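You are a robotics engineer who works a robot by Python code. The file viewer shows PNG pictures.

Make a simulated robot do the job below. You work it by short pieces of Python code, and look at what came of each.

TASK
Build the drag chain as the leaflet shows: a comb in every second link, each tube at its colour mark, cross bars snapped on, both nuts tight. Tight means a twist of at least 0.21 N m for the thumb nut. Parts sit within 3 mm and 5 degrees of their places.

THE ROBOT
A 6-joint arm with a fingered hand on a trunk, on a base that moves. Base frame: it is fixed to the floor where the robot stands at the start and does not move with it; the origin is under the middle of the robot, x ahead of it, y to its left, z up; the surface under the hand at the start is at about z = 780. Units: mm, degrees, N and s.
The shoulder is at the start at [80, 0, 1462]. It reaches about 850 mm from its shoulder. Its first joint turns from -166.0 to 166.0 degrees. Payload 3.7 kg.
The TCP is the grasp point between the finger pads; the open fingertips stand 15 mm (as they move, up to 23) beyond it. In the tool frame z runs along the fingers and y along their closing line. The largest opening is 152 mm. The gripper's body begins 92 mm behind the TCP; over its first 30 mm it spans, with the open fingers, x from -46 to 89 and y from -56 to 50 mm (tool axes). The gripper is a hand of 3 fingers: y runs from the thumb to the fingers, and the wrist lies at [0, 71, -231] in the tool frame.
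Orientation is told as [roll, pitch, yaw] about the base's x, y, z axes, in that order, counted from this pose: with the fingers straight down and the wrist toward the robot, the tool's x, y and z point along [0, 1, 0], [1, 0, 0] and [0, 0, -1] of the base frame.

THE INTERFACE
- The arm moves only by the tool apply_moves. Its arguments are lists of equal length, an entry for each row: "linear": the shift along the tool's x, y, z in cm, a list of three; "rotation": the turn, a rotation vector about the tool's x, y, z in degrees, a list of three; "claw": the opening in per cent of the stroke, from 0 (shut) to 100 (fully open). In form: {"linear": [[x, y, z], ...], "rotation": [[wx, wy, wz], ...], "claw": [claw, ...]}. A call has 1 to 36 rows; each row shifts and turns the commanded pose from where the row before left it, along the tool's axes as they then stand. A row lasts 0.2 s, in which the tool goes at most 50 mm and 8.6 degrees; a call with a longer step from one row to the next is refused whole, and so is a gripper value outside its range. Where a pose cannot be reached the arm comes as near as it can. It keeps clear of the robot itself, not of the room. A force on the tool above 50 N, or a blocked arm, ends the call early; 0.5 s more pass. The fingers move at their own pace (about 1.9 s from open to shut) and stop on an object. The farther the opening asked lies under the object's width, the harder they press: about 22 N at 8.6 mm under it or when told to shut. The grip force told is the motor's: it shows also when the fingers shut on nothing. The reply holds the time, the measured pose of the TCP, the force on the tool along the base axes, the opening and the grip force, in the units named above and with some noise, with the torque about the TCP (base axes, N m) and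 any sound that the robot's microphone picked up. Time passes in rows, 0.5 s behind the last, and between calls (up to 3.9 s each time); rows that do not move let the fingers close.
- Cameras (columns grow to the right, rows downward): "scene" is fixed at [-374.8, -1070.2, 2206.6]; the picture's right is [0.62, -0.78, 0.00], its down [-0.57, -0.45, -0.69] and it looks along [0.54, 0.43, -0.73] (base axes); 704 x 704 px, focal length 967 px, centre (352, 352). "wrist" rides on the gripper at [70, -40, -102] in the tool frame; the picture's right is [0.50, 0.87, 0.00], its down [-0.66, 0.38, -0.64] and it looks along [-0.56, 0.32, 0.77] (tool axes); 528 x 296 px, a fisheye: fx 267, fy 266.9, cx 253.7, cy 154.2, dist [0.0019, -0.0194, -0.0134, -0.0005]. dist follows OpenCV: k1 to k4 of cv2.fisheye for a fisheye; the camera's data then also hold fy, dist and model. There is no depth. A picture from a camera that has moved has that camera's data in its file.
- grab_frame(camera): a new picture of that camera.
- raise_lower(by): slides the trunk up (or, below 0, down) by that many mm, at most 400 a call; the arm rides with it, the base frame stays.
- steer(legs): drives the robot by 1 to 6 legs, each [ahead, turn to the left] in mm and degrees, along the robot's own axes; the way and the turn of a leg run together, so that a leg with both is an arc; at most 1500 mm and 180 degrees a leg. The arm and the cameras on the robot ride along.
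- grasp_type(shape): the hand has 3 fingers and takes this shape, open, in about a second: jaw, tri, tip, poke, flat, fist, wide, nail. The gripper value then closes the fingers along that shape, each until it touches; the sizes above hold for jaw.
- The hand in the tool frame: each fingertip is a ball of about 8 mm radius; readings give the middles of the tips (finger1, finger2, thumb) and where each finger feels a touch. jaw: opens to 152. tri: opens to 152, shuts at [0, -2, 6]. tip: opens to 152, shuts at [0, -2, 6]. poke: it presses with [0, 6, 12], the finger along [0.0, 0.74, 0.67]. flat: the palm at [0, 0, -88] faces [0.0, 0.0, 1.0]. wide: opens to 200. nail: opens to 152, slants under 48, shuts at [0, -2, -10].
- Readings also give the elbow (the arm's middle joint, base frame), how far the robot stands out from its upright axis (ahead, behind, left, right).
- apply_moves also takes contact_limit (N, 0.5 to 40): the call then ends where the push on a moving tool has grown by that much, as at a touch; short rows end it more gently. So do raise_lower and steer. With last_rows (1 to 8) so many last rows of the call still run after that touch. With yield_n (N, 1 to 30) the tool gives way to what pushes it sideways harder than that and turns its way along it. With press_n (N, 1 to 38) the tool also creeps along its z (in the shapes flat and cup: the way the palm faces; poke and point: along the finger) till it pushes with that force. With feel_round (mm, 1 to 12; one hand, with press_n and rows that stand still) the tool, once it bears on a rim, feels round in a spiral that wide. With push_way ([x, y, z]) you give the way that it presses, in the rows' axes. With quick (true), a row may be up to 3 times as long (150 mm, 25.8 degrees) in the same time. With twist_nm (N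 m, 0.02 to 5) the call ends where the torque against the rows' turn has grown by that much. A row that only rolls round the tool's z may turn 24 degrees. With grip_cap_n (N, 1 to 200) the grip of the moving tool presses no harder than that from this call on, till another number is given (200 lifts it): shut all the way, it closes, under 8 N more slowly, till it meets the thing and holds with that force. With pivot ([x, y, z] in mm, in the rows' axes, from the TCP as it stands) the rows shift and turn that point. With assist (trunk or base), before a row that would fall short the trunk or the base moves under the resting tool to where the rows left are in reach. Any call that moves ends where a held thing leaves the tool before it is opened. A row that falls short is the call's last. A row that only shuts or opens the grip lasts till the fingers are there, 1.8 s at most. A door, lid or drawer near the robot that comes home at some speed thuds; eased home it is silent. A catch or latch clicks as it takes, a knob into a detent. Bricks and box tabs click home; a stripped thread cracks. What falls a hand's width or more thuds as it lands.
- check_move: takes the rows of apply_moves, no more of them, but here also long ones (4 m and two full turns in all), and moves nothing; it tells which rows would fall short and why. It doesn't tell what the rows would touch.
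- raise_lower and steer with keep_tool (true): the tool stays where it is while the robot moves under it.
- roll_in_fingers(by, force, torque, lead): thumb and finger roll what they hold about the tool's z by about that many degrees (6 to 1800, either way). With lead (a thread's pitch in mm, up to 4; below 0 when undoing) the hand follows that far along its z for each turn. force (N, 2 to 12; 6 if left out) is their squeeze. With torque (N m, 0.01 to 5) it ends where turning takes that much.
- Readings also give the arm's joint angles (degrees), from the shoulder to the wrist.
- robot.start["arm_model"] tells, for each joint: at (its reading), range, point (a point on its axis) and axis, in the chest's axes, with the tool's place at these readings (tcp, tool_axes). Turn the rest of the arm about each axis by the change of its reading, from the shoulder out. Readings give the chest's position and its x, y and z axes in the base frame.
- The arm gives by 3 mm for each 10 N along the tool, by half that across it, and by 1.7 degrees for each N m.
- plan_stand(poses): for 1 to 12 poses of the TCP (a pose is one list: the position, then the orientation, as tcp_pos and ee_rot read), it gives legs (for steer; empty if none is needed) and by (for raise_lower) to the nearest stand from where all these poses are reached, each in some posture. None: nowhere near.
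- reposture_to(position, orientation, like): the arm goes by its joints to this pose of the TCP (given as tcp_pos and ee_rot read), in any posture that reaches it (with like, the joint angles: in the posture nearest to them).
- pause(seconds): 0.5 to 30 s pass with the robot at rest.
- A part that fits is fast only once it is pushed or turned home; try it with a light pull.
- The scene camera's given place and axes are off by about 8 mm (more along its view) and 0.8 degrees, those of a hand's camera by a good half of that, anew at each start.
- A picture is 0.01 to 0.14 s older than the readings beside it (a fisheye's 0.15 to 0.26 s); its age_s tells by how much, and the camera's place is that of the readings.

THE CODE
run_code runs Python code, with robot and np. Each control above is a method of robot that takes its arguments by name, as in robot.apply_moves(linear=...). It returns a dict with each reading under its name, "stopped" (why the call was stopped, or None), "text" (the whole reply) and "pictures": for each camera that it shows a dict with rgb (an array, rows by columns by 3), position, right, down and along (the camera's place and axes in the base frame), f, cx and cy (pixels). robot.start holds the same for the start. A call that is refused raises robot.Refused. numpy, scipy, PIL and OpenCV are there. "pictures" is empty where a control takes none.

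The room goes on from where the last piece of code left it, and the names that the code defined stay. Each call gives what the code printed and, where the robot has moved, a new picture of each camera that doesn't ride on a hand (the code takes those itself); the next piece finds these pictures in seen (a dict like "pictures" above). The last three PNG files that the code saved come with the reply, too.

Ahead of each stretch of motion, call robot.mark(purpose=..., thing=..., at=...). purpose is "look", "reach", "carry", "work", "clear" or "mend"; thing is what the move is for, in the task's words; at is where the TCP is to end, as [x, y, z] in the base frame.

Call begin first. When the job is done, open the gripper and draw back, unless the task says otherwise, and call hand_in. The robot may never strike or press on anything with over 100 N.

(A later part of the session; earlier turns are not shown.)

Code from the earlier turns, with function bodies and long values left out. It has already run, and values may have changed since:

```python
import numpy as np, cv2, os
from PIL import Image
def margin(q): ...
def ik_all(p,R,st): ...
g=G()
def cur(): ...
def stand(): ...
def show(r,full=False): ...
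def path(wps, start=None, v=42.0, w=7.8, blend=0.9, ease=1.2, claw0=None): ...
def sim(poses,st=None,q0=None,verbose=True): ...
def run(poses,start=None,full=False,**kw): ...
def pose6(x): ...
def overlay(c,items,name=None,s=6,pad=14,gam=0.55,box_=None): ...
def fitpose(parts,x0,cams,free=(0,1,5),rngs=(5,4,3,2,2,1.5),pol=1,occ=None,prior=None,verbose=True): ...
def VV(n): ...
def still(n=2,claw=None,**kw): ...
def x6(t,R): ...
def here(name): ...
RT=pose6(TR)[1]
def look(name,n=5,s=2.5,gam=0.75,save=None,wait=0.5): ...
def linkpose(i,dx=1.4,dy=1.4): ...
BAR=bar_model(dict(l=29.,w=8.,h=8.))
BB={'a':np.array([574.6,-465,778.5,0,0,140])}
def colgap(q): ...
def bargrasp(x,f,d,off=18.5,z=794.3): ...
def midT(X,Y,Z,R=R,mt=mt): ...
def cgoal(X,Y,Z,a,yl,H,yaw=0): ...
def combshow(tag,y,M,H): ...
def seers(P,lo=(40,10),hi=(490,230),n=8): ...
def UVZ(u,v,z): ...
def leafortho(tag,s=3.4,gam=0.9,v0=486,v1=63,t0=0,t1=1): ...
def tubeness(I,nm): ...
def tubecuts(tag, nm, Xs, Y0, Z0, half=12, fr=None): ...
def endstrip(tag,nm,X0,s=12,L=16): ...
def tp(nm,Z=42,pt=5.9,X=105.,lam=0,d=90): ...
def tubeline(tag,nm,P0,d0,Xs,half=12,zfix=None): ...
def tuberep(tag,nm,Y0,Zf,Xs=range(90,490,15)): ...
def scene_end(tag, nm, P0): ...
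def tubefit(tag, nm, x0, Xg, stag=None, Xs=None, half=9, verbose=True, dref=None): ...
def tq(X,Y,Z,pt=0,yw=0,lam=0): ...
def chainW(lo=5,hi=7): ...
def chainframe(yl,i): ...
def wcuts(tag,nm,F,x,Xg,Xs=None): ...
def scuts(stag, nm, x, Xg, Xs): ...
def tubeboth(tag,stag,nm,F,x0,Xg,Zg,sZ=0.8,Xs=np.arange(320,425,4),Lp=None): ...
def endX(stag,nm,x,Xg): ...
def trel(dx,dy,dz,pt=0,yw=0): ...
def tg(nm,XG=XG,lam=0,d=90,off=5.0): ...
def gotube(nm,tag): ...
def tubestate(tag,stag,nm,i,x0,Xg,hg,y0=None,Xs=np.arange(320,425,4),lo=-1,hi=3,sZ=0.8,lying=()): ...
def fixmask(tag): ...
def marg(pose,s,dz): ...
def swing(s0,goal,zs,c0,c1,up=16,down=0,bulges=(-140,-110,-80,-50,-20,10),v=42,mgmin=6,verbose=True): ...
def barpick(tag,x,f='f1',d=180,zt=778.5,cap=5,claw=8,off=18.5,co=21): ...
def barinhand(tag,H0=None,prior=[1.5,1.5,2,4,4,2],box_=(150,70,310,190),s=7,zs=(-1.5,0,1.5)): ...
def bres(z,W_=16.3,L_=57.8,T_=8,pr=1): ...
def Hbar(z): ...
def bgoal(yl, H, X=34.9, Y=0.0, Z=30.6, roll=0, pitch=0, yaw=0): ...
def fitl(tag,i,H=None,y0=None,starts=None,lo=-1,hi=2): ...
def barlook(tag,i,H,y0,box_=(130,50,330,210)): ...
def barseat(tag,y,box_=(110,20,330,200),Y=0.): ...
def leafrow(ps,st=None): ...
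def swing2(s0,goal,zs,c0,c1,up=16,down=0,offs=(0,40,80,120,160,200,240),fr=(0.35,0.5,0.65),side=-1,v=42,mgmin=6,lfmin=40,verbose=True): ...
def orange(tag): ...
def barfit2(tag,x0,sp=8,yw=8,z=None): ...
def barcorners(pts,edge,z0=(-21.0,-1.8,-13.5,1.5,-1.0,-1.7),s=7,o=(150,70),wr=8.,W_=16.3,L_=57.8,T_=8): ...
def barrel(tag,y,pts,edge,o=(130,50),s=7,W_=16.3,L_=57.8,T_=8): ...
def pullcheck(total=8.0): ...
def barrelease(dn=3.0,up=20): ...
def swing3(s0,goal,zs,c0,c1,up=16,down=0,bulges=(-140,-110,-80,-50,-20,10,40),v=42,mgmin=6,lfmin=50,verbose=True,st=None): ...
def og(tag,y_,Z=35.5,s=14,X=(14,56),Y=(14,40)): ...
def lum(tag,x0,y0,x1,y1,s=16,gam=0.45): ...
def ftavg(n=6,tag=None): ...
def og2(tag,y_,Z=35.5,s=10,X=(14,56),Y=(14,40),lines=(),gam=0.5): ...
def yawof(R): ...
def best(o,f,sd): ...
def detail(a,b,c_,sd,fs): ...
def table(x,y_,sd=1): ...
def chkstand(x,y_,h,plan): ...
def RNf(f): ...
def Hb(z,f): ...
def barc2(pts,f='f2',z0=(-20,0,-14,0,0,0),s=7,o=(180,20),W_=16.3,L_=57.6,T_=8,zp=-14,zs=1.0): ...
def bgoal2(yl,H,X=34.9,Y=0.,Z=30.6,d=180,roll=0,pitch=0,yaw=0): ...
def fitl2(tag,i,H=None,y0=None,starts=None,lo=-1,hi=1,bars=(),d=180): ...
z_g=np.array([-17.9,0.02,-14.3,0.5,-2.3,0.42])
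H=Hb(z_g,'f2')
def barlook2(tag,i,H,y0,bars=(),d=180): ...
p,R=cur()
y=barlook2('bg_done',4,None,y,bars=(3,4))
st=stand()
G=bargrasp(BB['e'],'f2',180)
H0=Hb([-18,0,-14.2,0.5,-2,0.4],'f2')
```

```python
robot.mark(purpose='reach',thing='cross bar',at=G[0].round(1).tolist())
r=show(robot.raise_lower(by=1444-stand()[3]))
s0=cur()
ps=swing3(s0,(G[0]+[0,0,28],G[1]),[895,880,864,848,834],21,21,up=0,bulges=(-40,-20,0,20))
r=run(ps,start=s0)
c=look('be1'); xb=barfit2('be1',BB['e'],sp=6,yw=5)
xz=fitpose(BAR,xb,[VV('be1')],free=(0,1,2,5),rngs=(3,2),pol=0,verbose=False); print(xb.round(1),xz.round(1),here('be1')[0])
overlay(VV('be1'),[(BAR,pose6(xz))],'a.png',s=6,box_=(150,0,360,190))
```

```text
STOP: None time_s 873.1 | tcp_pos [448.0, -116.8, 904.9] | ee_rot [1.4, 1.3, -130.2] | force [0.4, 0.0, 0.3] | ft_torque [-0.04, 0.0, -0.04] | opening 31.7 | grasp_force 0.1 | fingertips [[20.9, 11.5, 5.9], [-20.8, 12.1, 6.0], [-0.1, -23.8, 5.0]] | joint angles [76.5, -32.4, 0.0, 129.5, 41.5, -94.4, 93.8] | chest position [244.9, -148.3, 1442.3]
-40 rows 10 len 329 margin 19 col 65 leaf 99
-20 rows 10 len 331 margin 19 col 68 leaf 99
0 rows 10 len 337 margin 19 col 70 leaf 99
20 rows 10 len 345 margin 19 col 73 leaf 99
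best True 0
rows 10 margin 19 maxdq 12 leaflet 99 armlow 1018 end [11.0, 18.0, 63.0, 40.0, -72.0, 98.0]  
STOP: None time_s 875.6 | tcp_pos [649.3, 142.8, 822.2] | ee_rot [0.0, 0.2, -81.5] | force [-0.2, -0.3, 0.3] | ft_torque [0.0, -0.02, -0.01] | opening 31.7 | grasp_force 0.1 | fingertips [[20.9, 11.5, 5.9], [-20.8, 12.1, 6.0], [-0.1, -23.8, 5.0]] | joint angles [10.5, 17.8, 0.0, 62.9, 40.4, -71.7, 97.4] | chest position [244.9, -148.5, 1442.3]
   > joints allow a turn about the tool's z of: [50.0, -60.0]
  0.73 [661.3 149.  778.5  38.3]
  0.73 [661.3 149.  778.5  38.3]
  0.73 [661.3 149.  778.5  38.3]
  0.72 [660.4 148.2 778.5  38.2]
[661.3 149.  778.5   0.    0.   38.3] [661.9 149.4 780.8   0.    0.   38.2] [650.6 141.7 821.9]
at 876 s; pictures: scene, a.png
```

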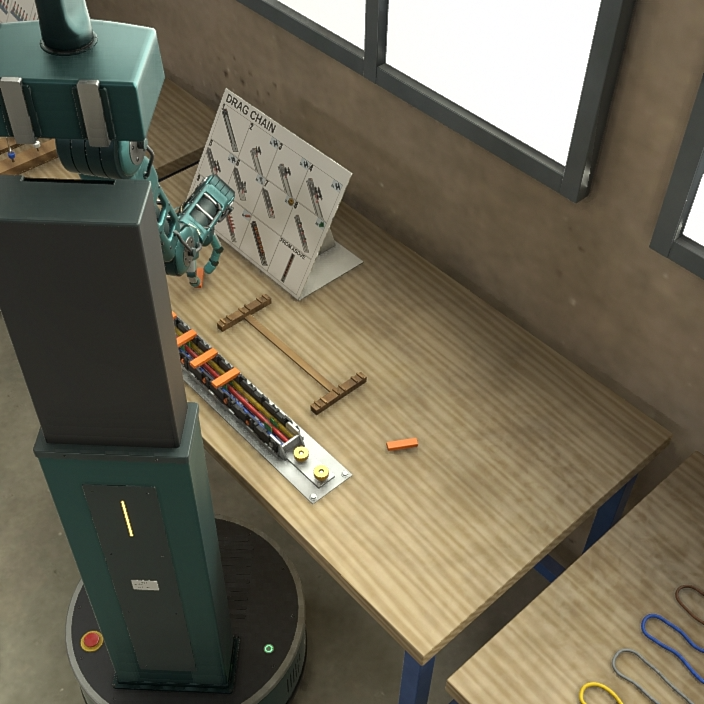

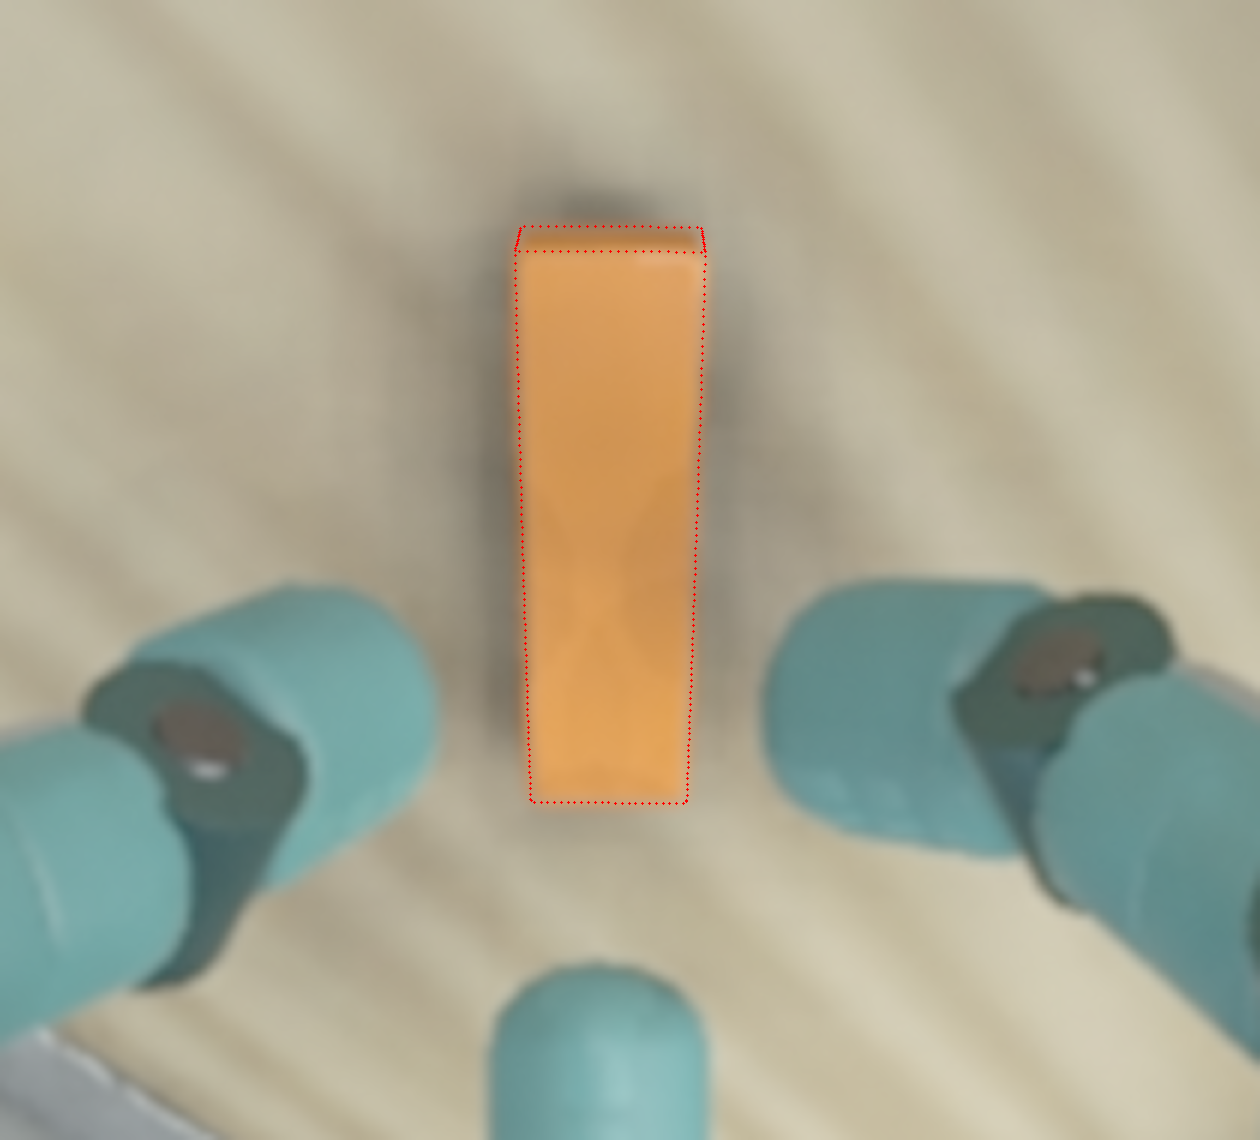

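```python
xb=xz.copy(); xb[2]=778.5
r=barpick('be1',xb,f='f2',d=180,zt=779.0,cap=6,off=17.8); g.claw=8
c=look('be2',wait=0.6); print(g.last['tcp_pos'],g.last['grasp_force'],g.last.get('touch'),g.last['fingertips'],g.last.get('mean force'))
def autoH(tag,z0=z_g,f='f2'):
    p,R=here(tag); H_=Hb(z0,f); x0=x6(p+R@H_[0],R@H_[1])
    x=fitpose(BAR,x0,[VV(tag)],free=(0,1,2,4,5),rngs=(5,3,2,2),pol=0,verbose=False,prior=[3,3,1,2,1.5,3]); t,Q=pose6(x)
    z=x6(RNf(f).T@R.T@(t-p),RNf(f).T@R.T@Q); print('in hand',z.round(2).tolist()); return z
print('g:'); autoH('bg2'); z_e=autoH('be2'); H=Hb(z_e,'f2'); p,R=here('be2')
overlay(VV('be2'),[(BAR,(p+R@H[0],R@H[1]))],'a.png',s=7,box_=(180,20,330,190))
```

```text
rows 10 margin 44 maxdq 2 leaflet 87 armlow 993 end [11.0, 20.0, 54.0, 42.0, -66.0, 92.0]  
STOP: None time_s 880.0 | tcp_pos [646.3, 136.6, 797.4] | ee_rot [-0.1, 0.1, -82.0] | force [0.3, 0.0, -0.5] | ft_torque [0.0, 0.0, -0.01] | opening 18.6 | grasp_force 6.6 | fingertips [[13.2, 8.2, 5.5], [-12.8, 7.9, 5.0], [-0.1, -17.5, 6.0]] | joint angles [10.9, 18.6, 0.0, 55.8, 41.8, -67.0, 93.2] | chest position [245.1, -148.2, 1442.3]
   > touch: [[9.6, 3.6, 6.2], [-7.8, 4.1, 4.9], [3.6, -12.0, 5.8]]
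   > joints allow a turn about the tool's z of: [50.0, -50.0]
   > a touch in row 10; it went on from row 11
[646.2, 136.6, 797.5] 5.8 [[9.8, 3.2, 6.3], [-8.4, 4.0, 5.0], [3.1, -11.5, 6.3]] [[13.2, 8.2, 5.5], [-12.8, 7.9, 5.0], [-0.1, -17.5, 6.0]] [-0.16, -0.14, -0.11]
g:
in hand [-17.81, -0.14, -14.32, 0.5, -1.71, 0.36]
in hand [-18.57, -0.51, -13.94, 0.5, -2.52, 2.47]
at 881 s; pictures: scene, a.png
```

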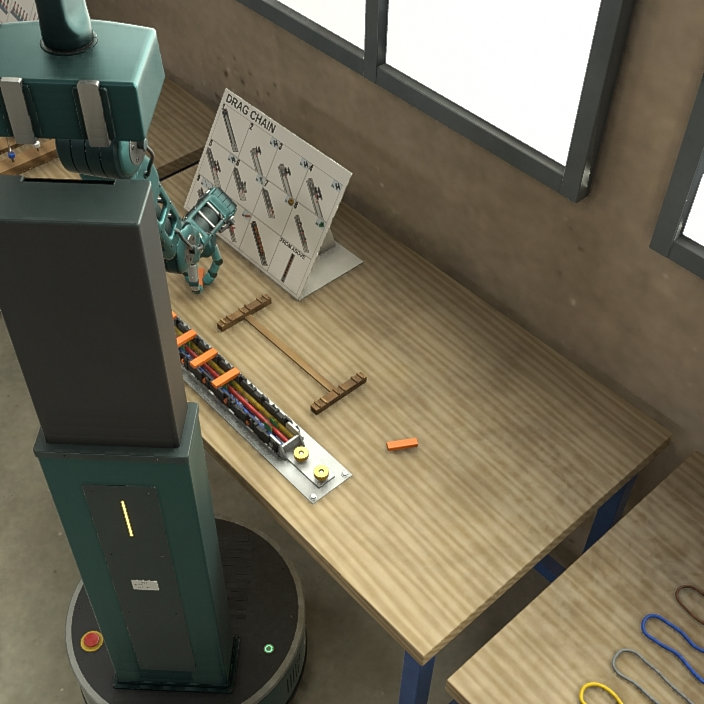

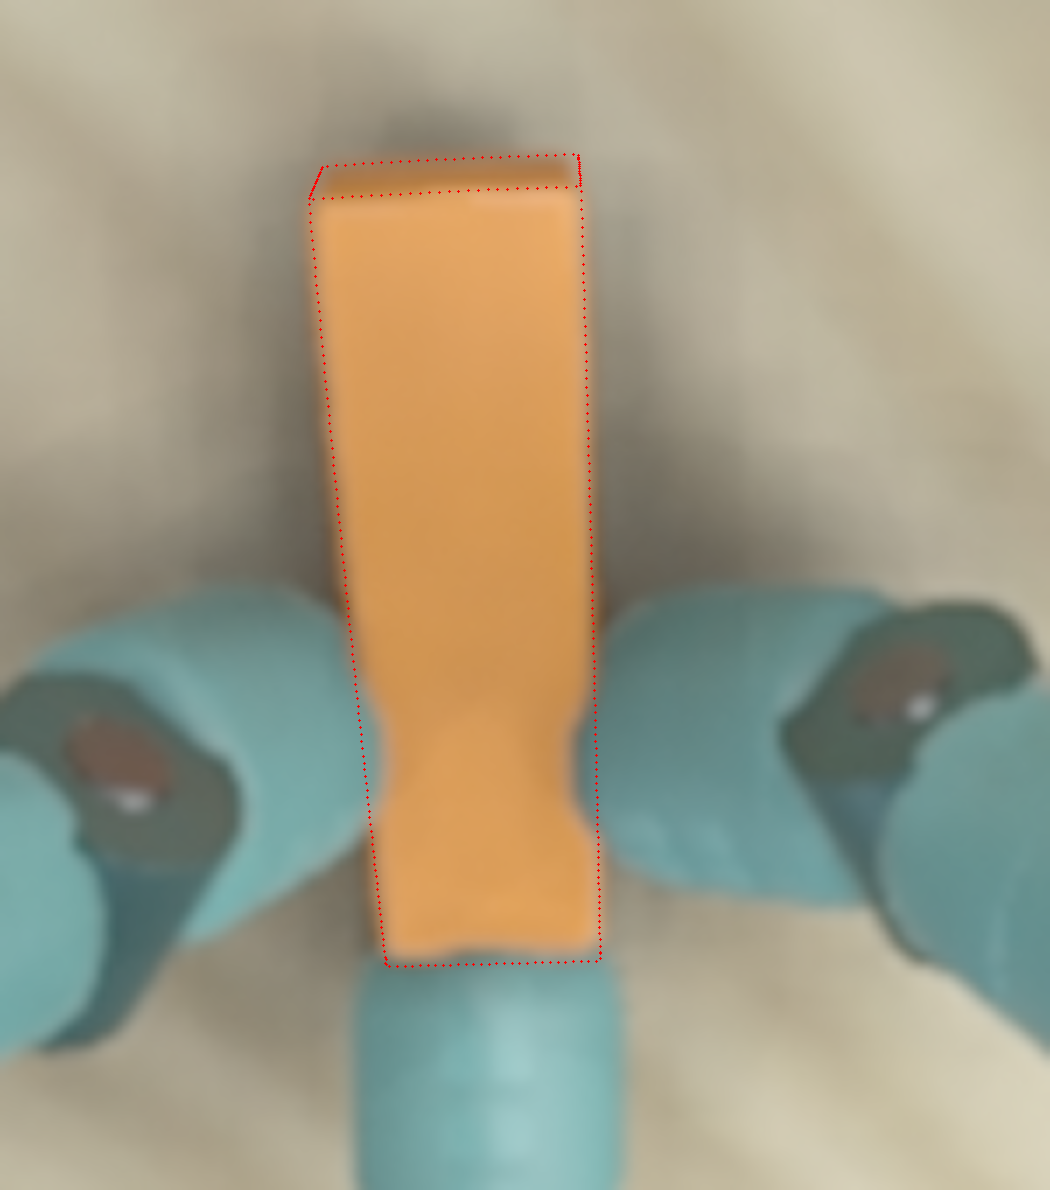

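```python
z_e=barc2([(311,201),(582,189),(385,960),(600,954)],zp=-14.3)
H=Hb(z_e,'f2'); yl=linkpose(5,0.5,0.3)+[0,0,-0.3,0,0,0]+np.r_[-2.0*RT[:,1],0,0,0]; Gf=bgoal2(yl,H,X=35,pitch=-0.6); s0=here('be2')
ps=swing3(s0,bgoal2(yl,H,X=35,Z=44,pitch=-0.6),[830,845,854,856,854],8,8,up=22,down=10,v=38,bulges=(-20,0,20,40),mgmin=5)
print([p_.round().tolist() for p_,R_,c_ in ps])
robot.mark(purpose='carry',thing='cross bar',at=Gf[0].round(1).tolist())
r=run(ps,start=s0)
c=look('be3'); y,M,occ=fitl2('be3',5,H,y0=yl,bars=(4,))
p,R=here('be3'); print(y-linkpose(5,0,0), g.last['grasp_force'])
overlay(VV('be3'),[(M,pose6(y),occ),(BAR,(p+R@H[0],R@H[1]))],'a.png',s=5,box_=(110,0,400,220))
Image.fromarray(og2('be3',y,X=(-50,100),Y=(-45,45),s=10,lines=(26-69.7,44-69.7,26,44))).save('b.png')
```

```text
[-18.2, -0.54, -15.06, 0.41, -2.85, 2.38] res [-0.2  0.1  0.2 -0.  -0.2 -0.   0.1 -0. ]
-20 rows 14 len 415 margin 14 col 106 leaf 99
0 rows 14 len 428 margin 14 col 111 leaf 98
20 rows 14 len 444 margin 14 col 114 leaf 96
40 rows 15 len 464 margin 14 col 116 leaf 88
best True -20
rows 14 margin 14 maxdq 11 leaflet 99 armlow 1004 end [99.0, -24.0, 111.0, 40.0, -101.0, 71.0]  
[[646.0, 130.0, 806.0], [644.0, 108.0, 821.0], [641.0, 75.0, 826.0], [635.0, 41.0, 831.0], [625.0, 8.0, 837.0], [613.0, -25.0, 843.0], [597.0, -55.0, 848.0], [578.0, -84.0, 852.0], [556.0, -111.0, 854.0], [531.0, -135.0, 855.0], [503.0, -155.0, 855.0], [472.0, -171.0, 853.0], [445.0, -181.0, 845.0], [435.0, -184.0, 841.0]]
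STOP: None time_s 883.9 | tcp_pos [434.0, -184.1, 841.6] | ee_rot [1.6, 1.6, -131.6] | force [-0.4, -0.3, -1.0] | ft_torque [0.0, 0.02, 0.02] | opening 18.5 | grasp_force 5.8 | fingertips [[12.9, 7.9, 6.1], [-12.8, 7.9, 5.0], [-0.3, -17.5, 5.1]] | joint angles [100.0, -23.8, 0.0, 111.1, 39.4, -101.2, 70.4] | chest position [245.0, -148.4, 1442.3]
   > touch: [[9.9, 2.4, 6.1], [-7.9, 4.3, 5.6], [3.0, -11.1, 4.3]]
   > joints allow a turn about the tool's z of: [70.0, -30.0]
  score 0.299 [0.91, 2.32, -0.36, 0.0, 0.0, -0.25]
  score 0.287 [0.9, 2.29, -0.49, 0.0, 0.0, -0.25]
  score 0.286 [1.03, 2.31, -0.57, 0.0, 0.0, -0.25]
  score 0.286 [0.98, 2.26, -0.74, 0.0, 0.0, -0.24]
bar in link [35.6, -2.05, 43.65, -0.66, -0.02, 0.4]
[ 0.4 -1.5 -0.7  0.   0.  -0.3] 6.1
at 884 s; pictures: scene, a.png, b.png
```

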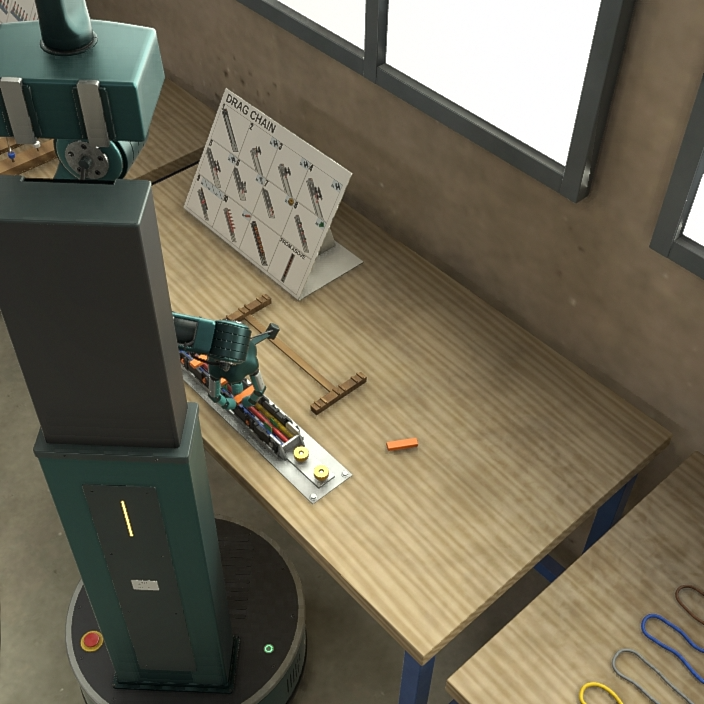

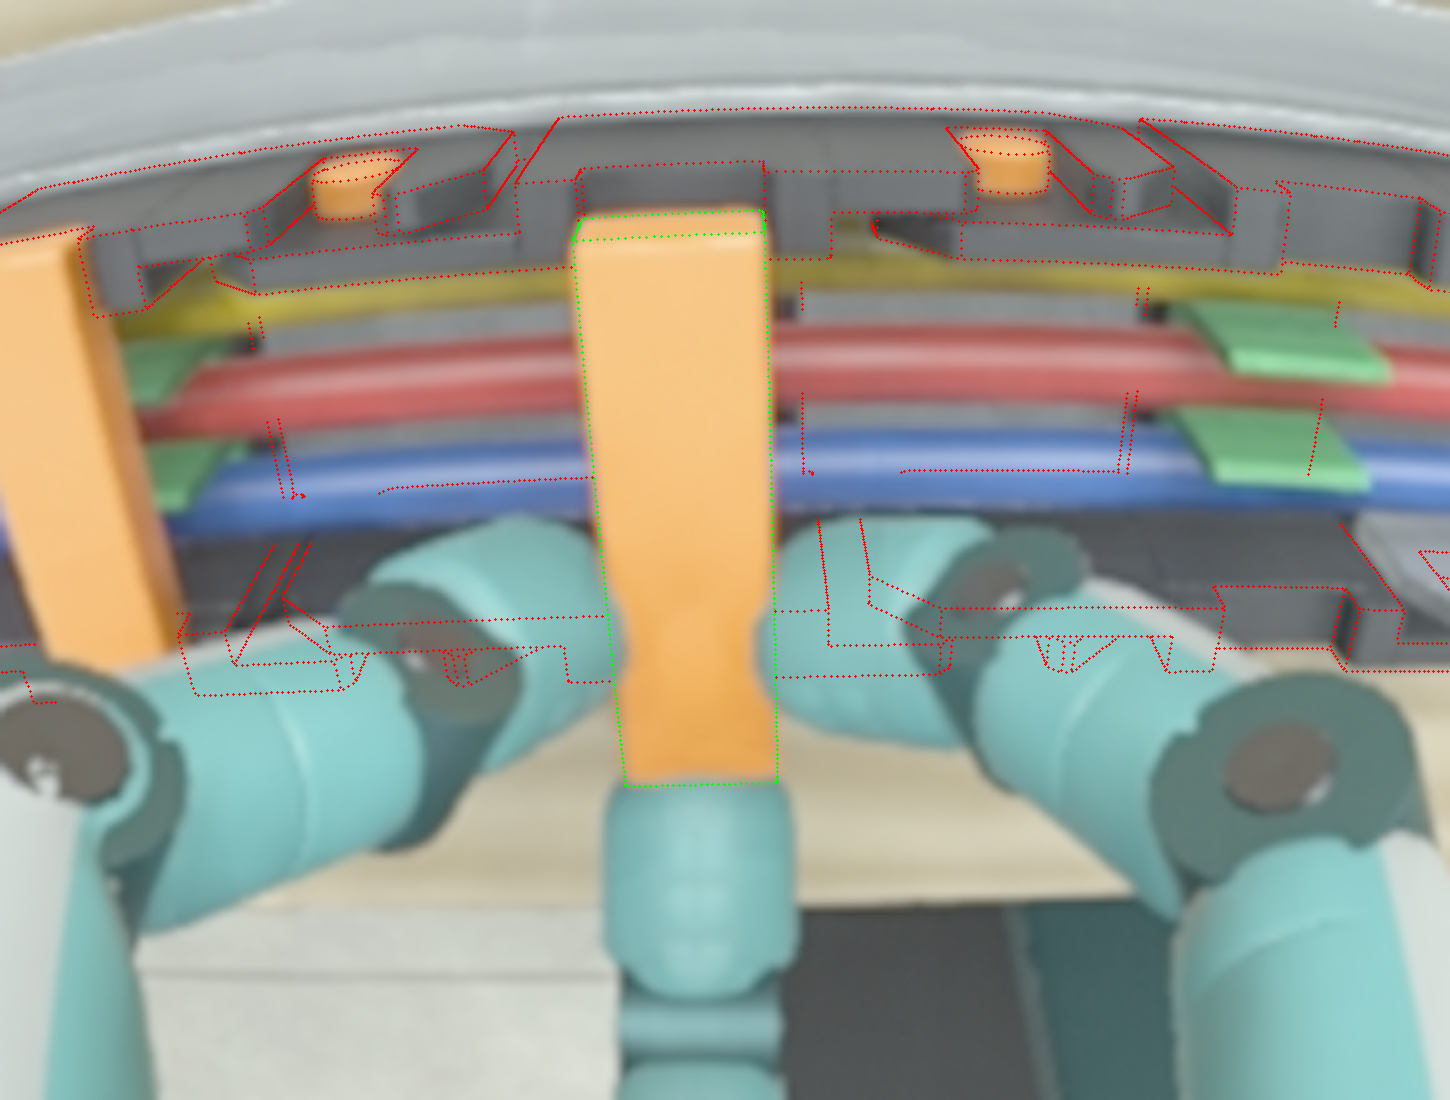

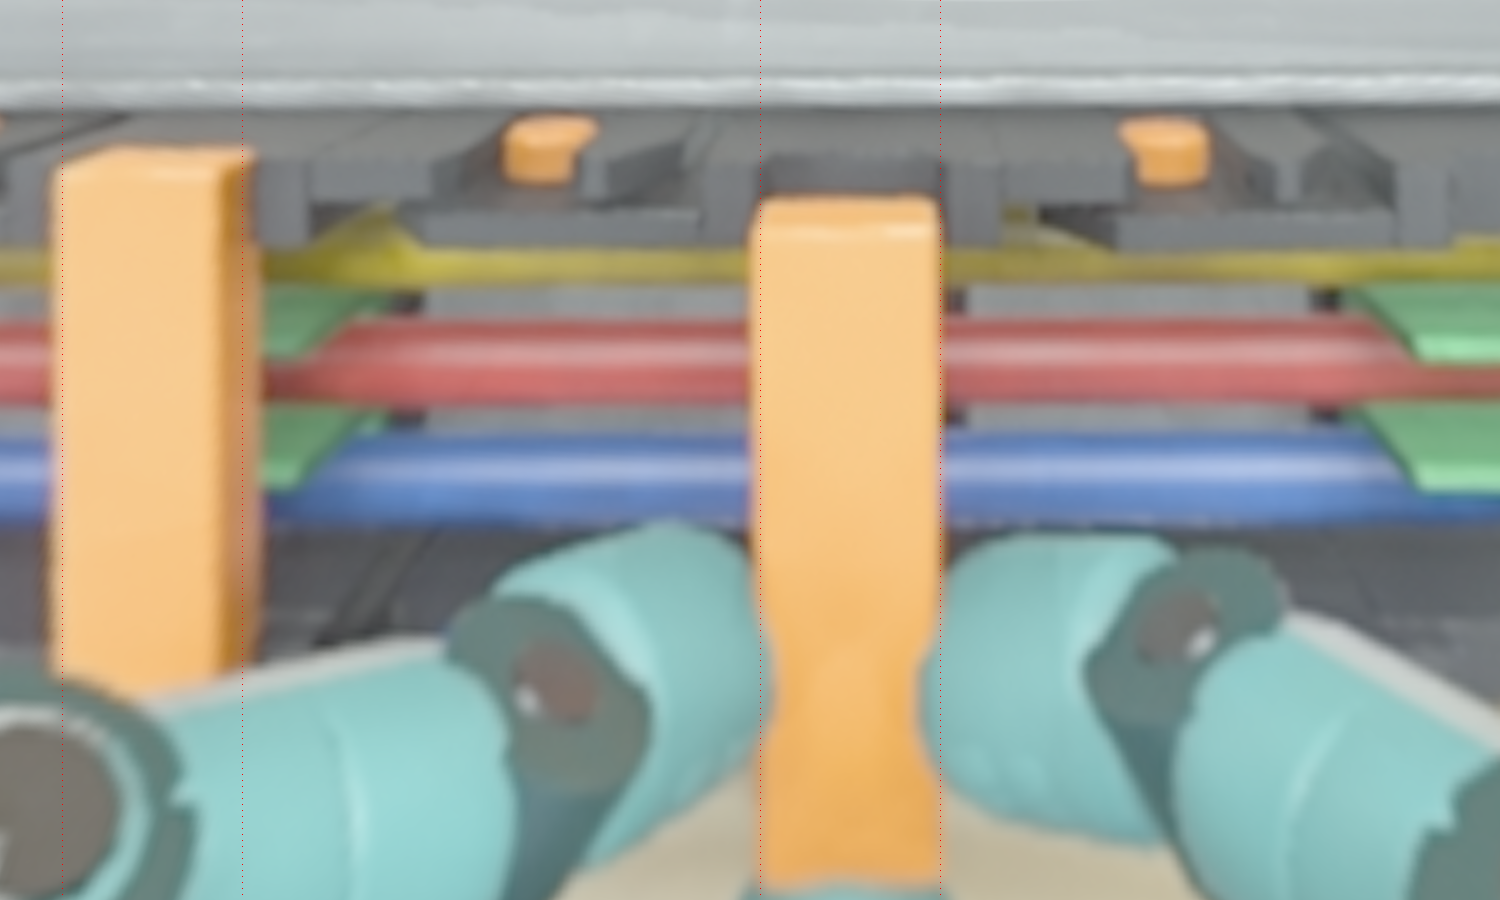

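```python
s0=here('be3')
ps=path([bgoal2(y,H,X=35.1,Y=0,Z=40,pitch=-0.6)+(8,),bgoal2(y,H,X=35.1,Y=0,Z=37.2,pitch=-0.6)+(8,)],start=s0,v=3,w=1,blend=0.4,ease=0.8)
sim(ps); r=run(ps,start=s0,contact_limit=2.5)
y=barlook2('be4',5,H,y,bars=(4,))
```

```text
rows 4 margin 15 maxdq 1 leaflet 296 armlow 1025 end [99.0, -23.0, 109.0, 40.0, -99.0, 71.0]  
STOP: None time_s 885.7 | tcp_pos [437.6, -183.7, 834.5] | ee_rot [1.7, 1.4, -132.0] | force [0.2, -1.0, 0.2] | ft_torque [0.03, 0.03, 0.02] | opening 18.5 | grasp_force 5.6 | fingertips [[12.9, 7.9, 6.1], [-12.8, 7.9, 5.0], [-0.3, -17.5, 5.1]] | joint angles [98.5, -23.5, 0.0, 109.5, 39.5, -98.8, 71.2] | chest position [244.9, -148.3, 1442.3]
   > touch: [[11.0, 3.0, 6.2], [-7.9, 3.4, 6.3], [3.1, -12.3, 4.7]]
   > joints allow a turn about the tool's z of: [70.0, -30.0]
  score 0.267 [-0.71, -1.34, 1.79, 0.0, 0.0, -0.01]
  score 0.265 [-0.72, -1.38, 1.53, 0.0, 0.0, 0.01]
  score 0.258 [-0.73, -1.36, 1.56, 0.0, 0.0, 0.01]
  score 0.199 [-1.27, -0.48, 2.38, 0.0, 0.0, -0.25]
bar in link [34.31, 1.27, 37.17, -0.67, -0.02, -0.05]
tips [[47.7, -10.6, 45.6], [33.9, -32.3, 46.0], [19.2, -8.2, 46.9]] F [-0.17, -0.54, 0.09] T [0.0, 0.01, 0.0] grip 5.8
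at 886 s; pictures: scene, a.png, b.png
```

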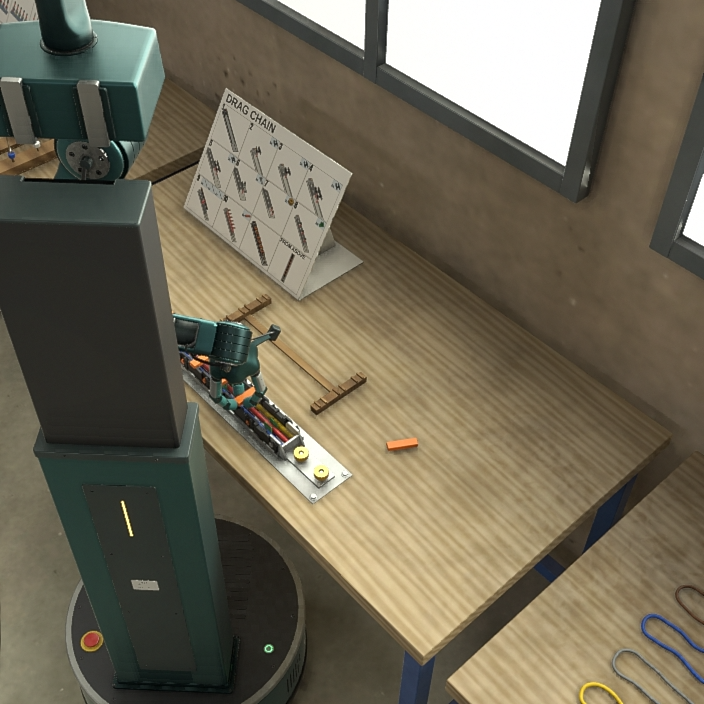

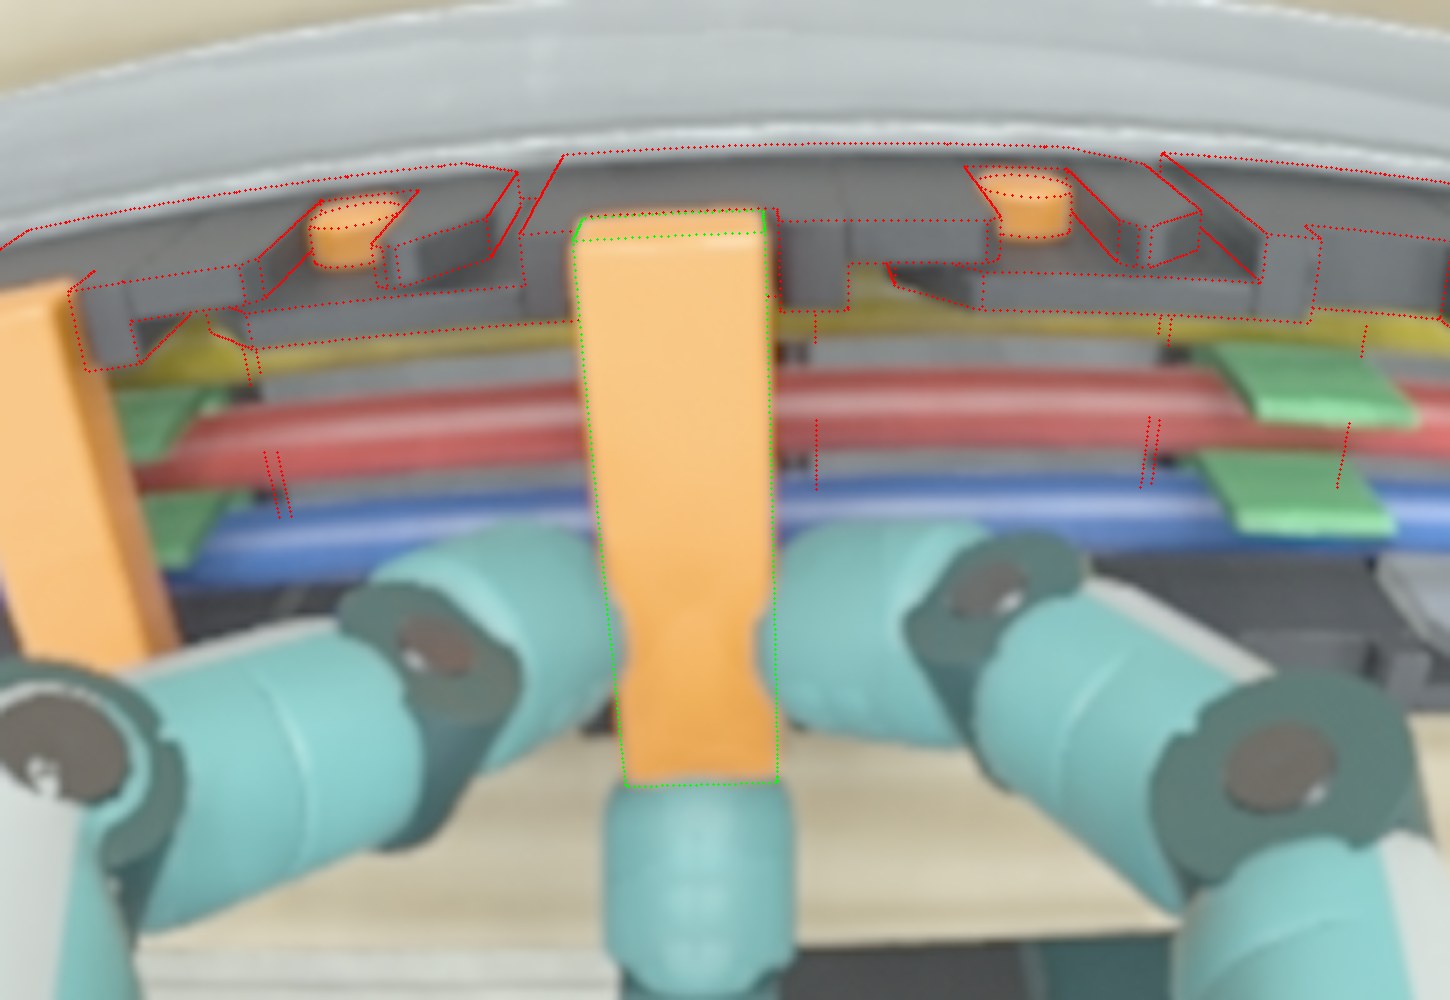

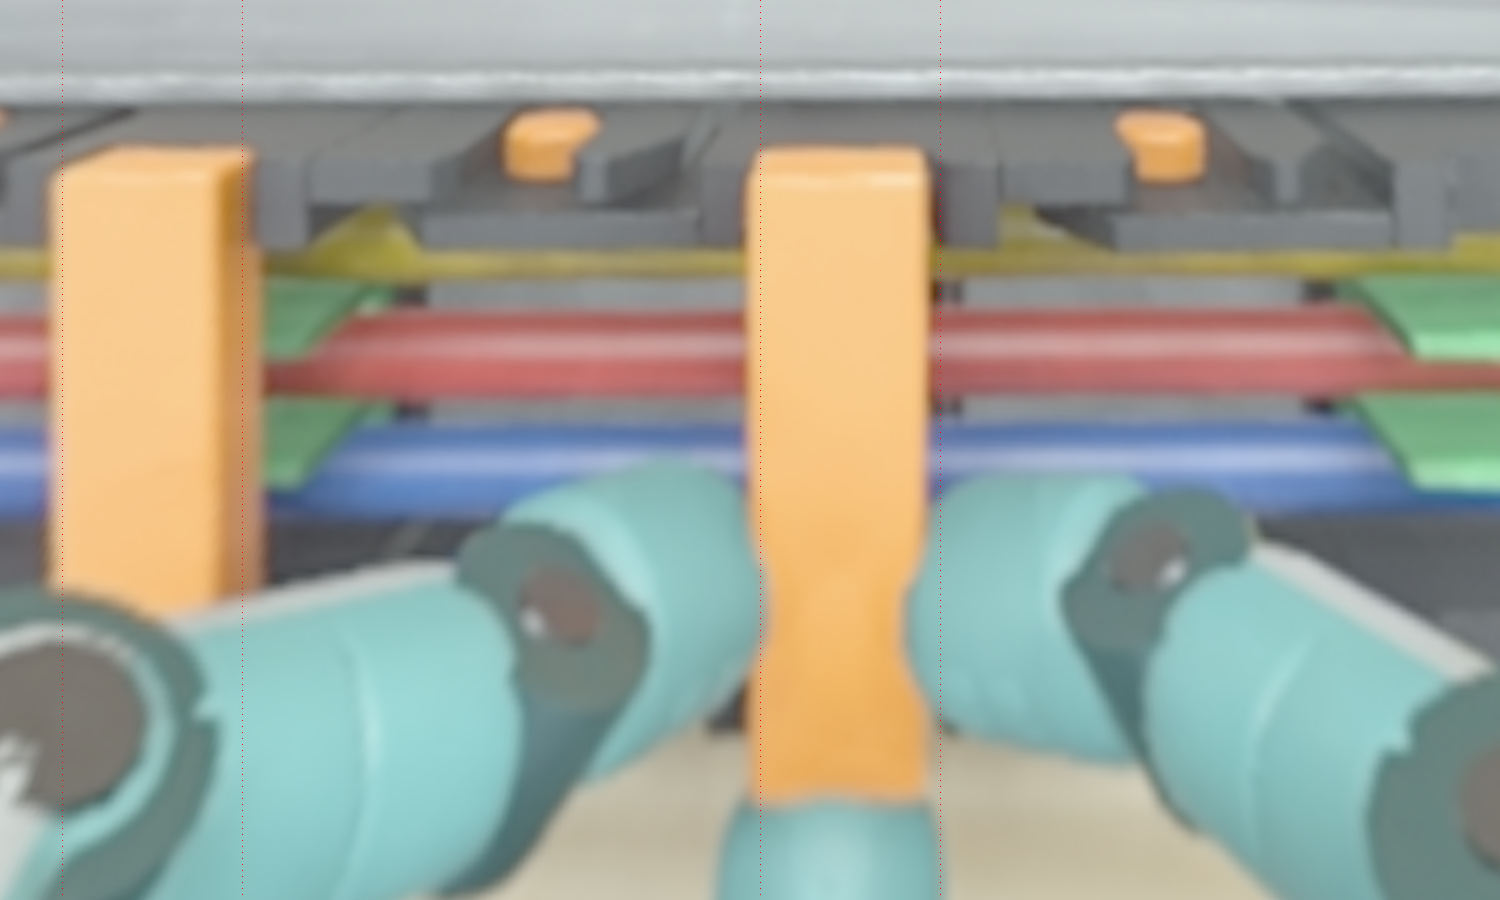

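```python
def dropin(tag,y,dX_,dY_,tot=10.0):
    s0=here(tag); p,R=s0; ty,Qy=pose6(y)
    ds=[(dX_*0.6,dY_*0.6,-0.3),(dX_,dY_,-1.0)]+[(dX_,dY_,-z) for z in np.linspace(2.1,tot,8)]
    ps=[(p+Qy@np.array(d),R,8) for d in ds]
    sim(ps); return run(ps,start=s0,contact_limit=3)
r=dropin('be4',y,0.6,-1.05)
y=barlook2('be5',5,H,y,bars=(4,))
```

```text
rows 10 margin 16 maxdq 0 leaflet 293 armlow 1017 end [99.0, -23.0, 108.0, 39.0, -98.0, 70.0]  
STOP: stopped in row 10: the force on the tool changed by as much as was asked; the commanded pose now lies on the row's line, as far along as the tool got time_s 888.7 | tcp_pos [436.6, -184.9, 827.8] | ee_rot [1.7, 1.4, -131.9] | force [0.2, 0.2, 2.4] | ft_torque [-0.01, -0.01, 0.04] | opening 18.7 | grasp_force 5.7 | fingertips [[12.6, 7.2, 4.5], [-13.2, 8.2, 6.4], [-0.3, -17.5, 5.1]] | joint angles [99.1, -23.2, 0.0, 107.7, 39.3, -98.1, 69.8] | chest position [244.8, -148.2, 1442.3]
   > touch: [[10.1, 3.8, 5.2], [-8.5, 3.6, 6.4], [2.3, -12.1, 4.8]]
   > joints allow a turn about the tool's z of: [70.0, -30.0]
   > stopped in row 10: the force on the tool changed by as much as was asked; the commanded pose now lies on the row's line, as far along as the tool got
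  score 0.256 [-0.34, 1.0, -2.38, 0.0, 0.0, -0.02]
  score 0.254 [-0.33, 0.95, -2.39, 0.0, 0.0, 0.02]
  score 0.250 [-0.29, 0.84, -2.04, 0.0, 0.0, 0.04]
  score 0.248 [-0.28, 0.94, -2.29, 0.0, 0.0, 0.02]
bar in link [35.49, 0.1, 30.61, -0.63, -0.03, 0.04]
tips [[48.2, -11.7, 40.6], [35.2, -34.0, 38.0], [20.4, -9.4, 40.3]] F [-0.46, 0.55, 1.14] T [-0.01, -0.01, 0.01] grip 5.6
at 889 s; pictures: scene, a.png, b.png
```

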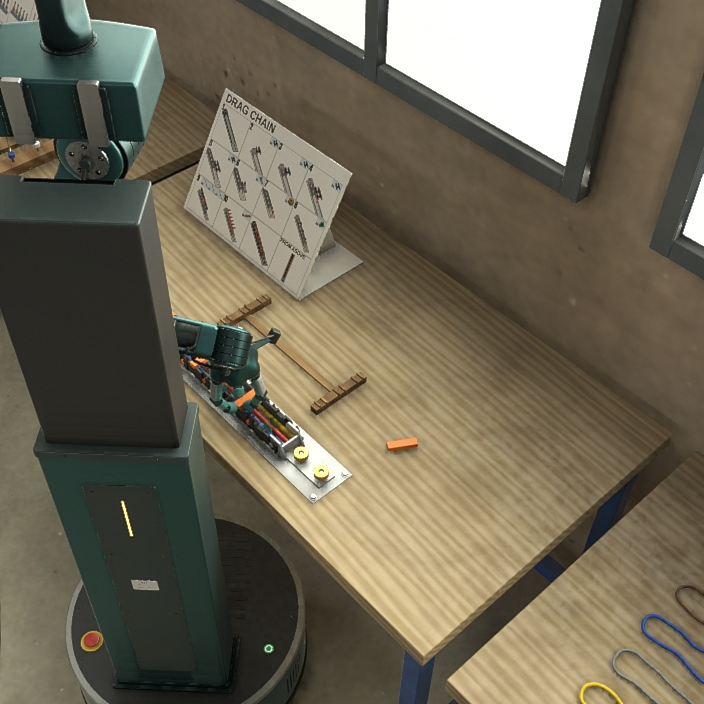

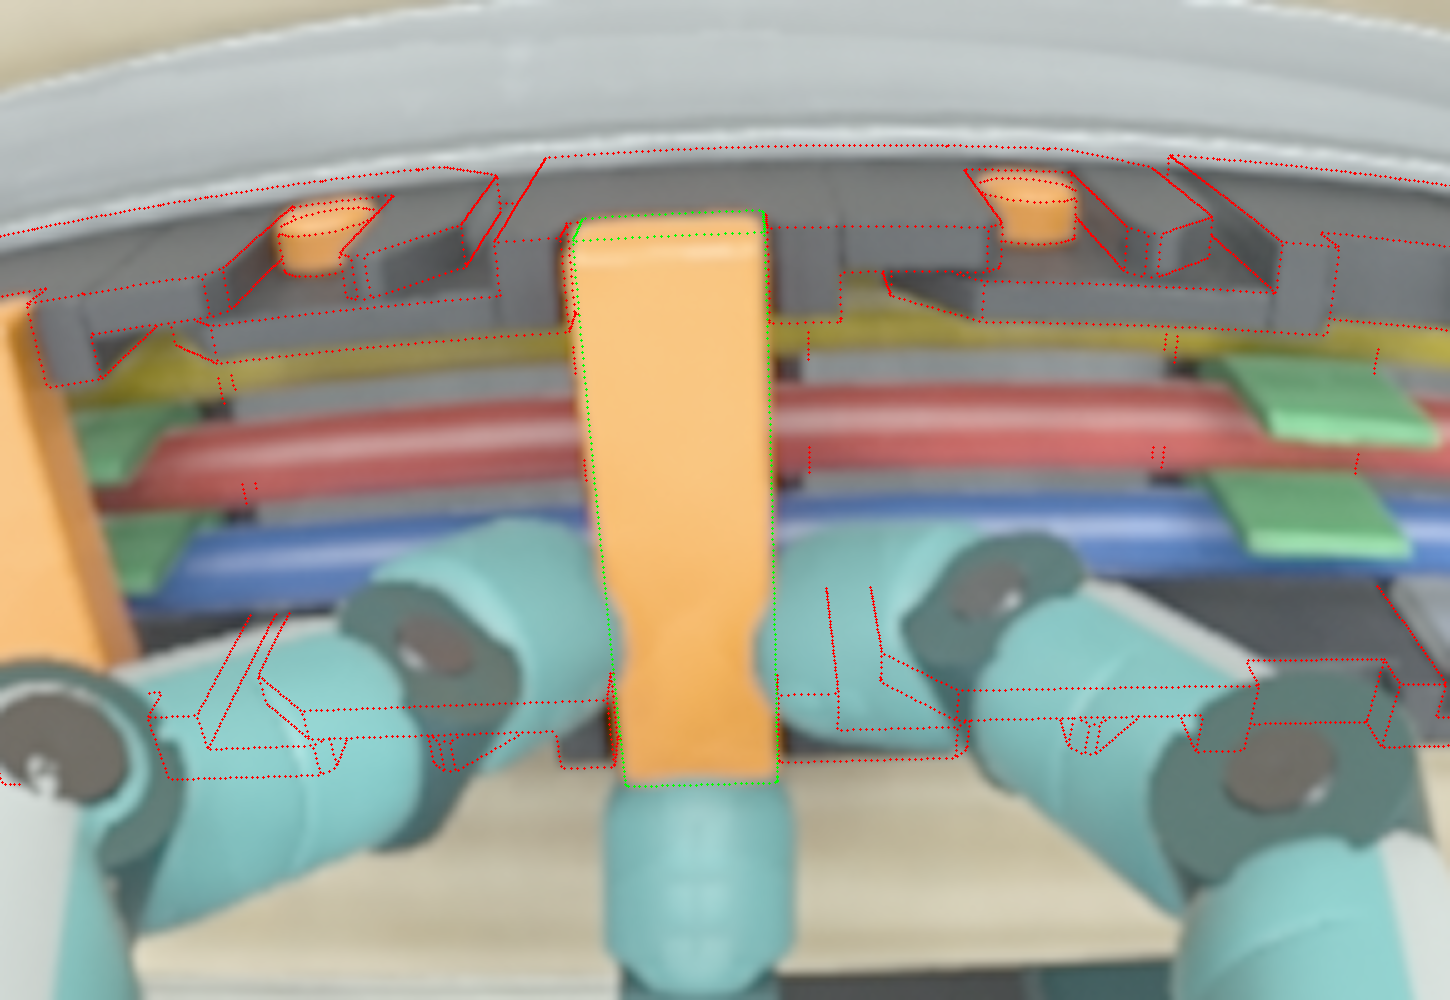

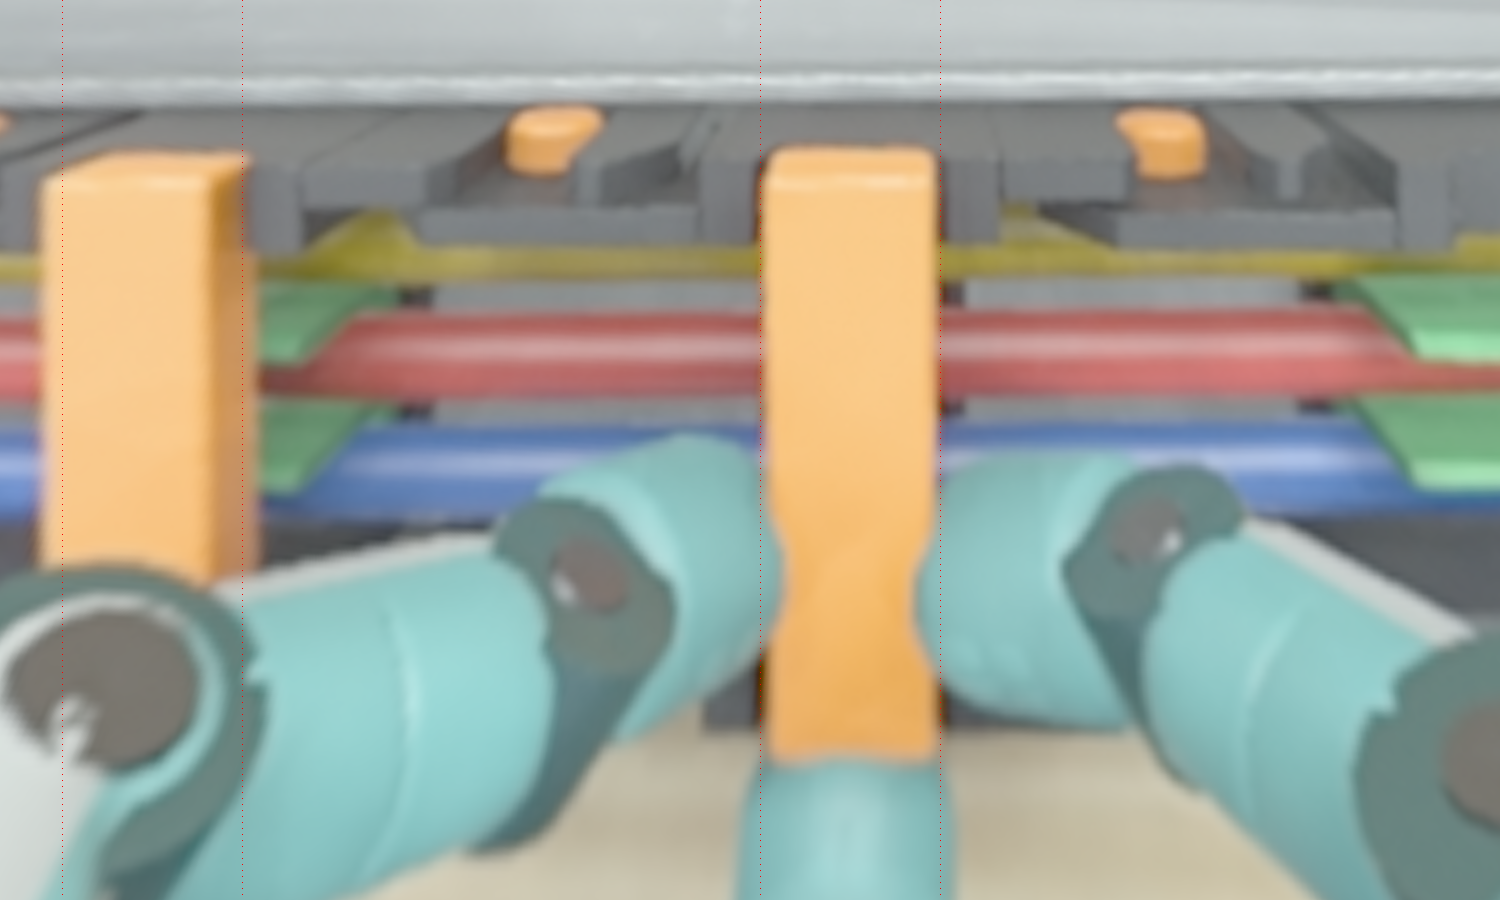

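```python
p,R=cur()
robot.mark(purpose='work',thing='cross bar',at=(p+[0,0,-2]).round(1).tolist())
r=show(still(5,press_n=10,grip_cap_n=8))
if 'snap' in r['text']:
    r=pullcheck(min(7.0,max(4.0,0.58*r['force'][2]+0.6)))
y=barlook2('be6',5,H,y,bars=(4,))
```

```text
STOP: None time_s 890.7 | tcp_pos [436.6, -183.9, 826.6] | ee_rot [1.9, 1.6, -131.9] | force [-1.5, 1.2, 10.9] | ft_torque [-0.01, -0.03, 0.03] | opening 18.0 | grasp_force 8.0 | fingertips [[12.8, 7.4, 4.4], [-13.4, 6.9, 4.0], [-0.5, -15.3, 4.3]] | joint angles [99.3, -23.2, 0.0, 107.3, 39.4, -97.9, 69.2] | chest position [243.4, -145.5, 1443.2]
   > mean force: [-1.47, 0.47, 8.14]
   > touch: [[9.3, 3.7, 5.1], [-8.1, 3.7, 4.8], [2.9, -12.2, 5.8]]
   > joints allow a turn about the tool's z of: [70.0, -40.0]
  score 0.260 [0.17, 1.42, 0.22, 0.0, 0.0, 0.04]
  score 0.259 [0.17, 1.43, 0.23, 0.0, 0.0, 0.03]
  score 0.252 [0.16, 1.4, 0.22, 0.0, 0.0, 0.04]
  score 0.251 [0.2, 1.47, 0.35, 0.0, 0.0, -0.01]
bar in link [35.49, 0.37, 29.46, -0.3, -0.01, 0.08]
tips [[48.5, -11.4, 39.5], [34.0, -33.3, 39.0], [22.2, -10.5, 39.8]] F [-1.2, 0.87, 10.61] T [0.0, -0.07, 0.03] grip 8.2
at 891 s; pictures: scene, a.png, b.png
```

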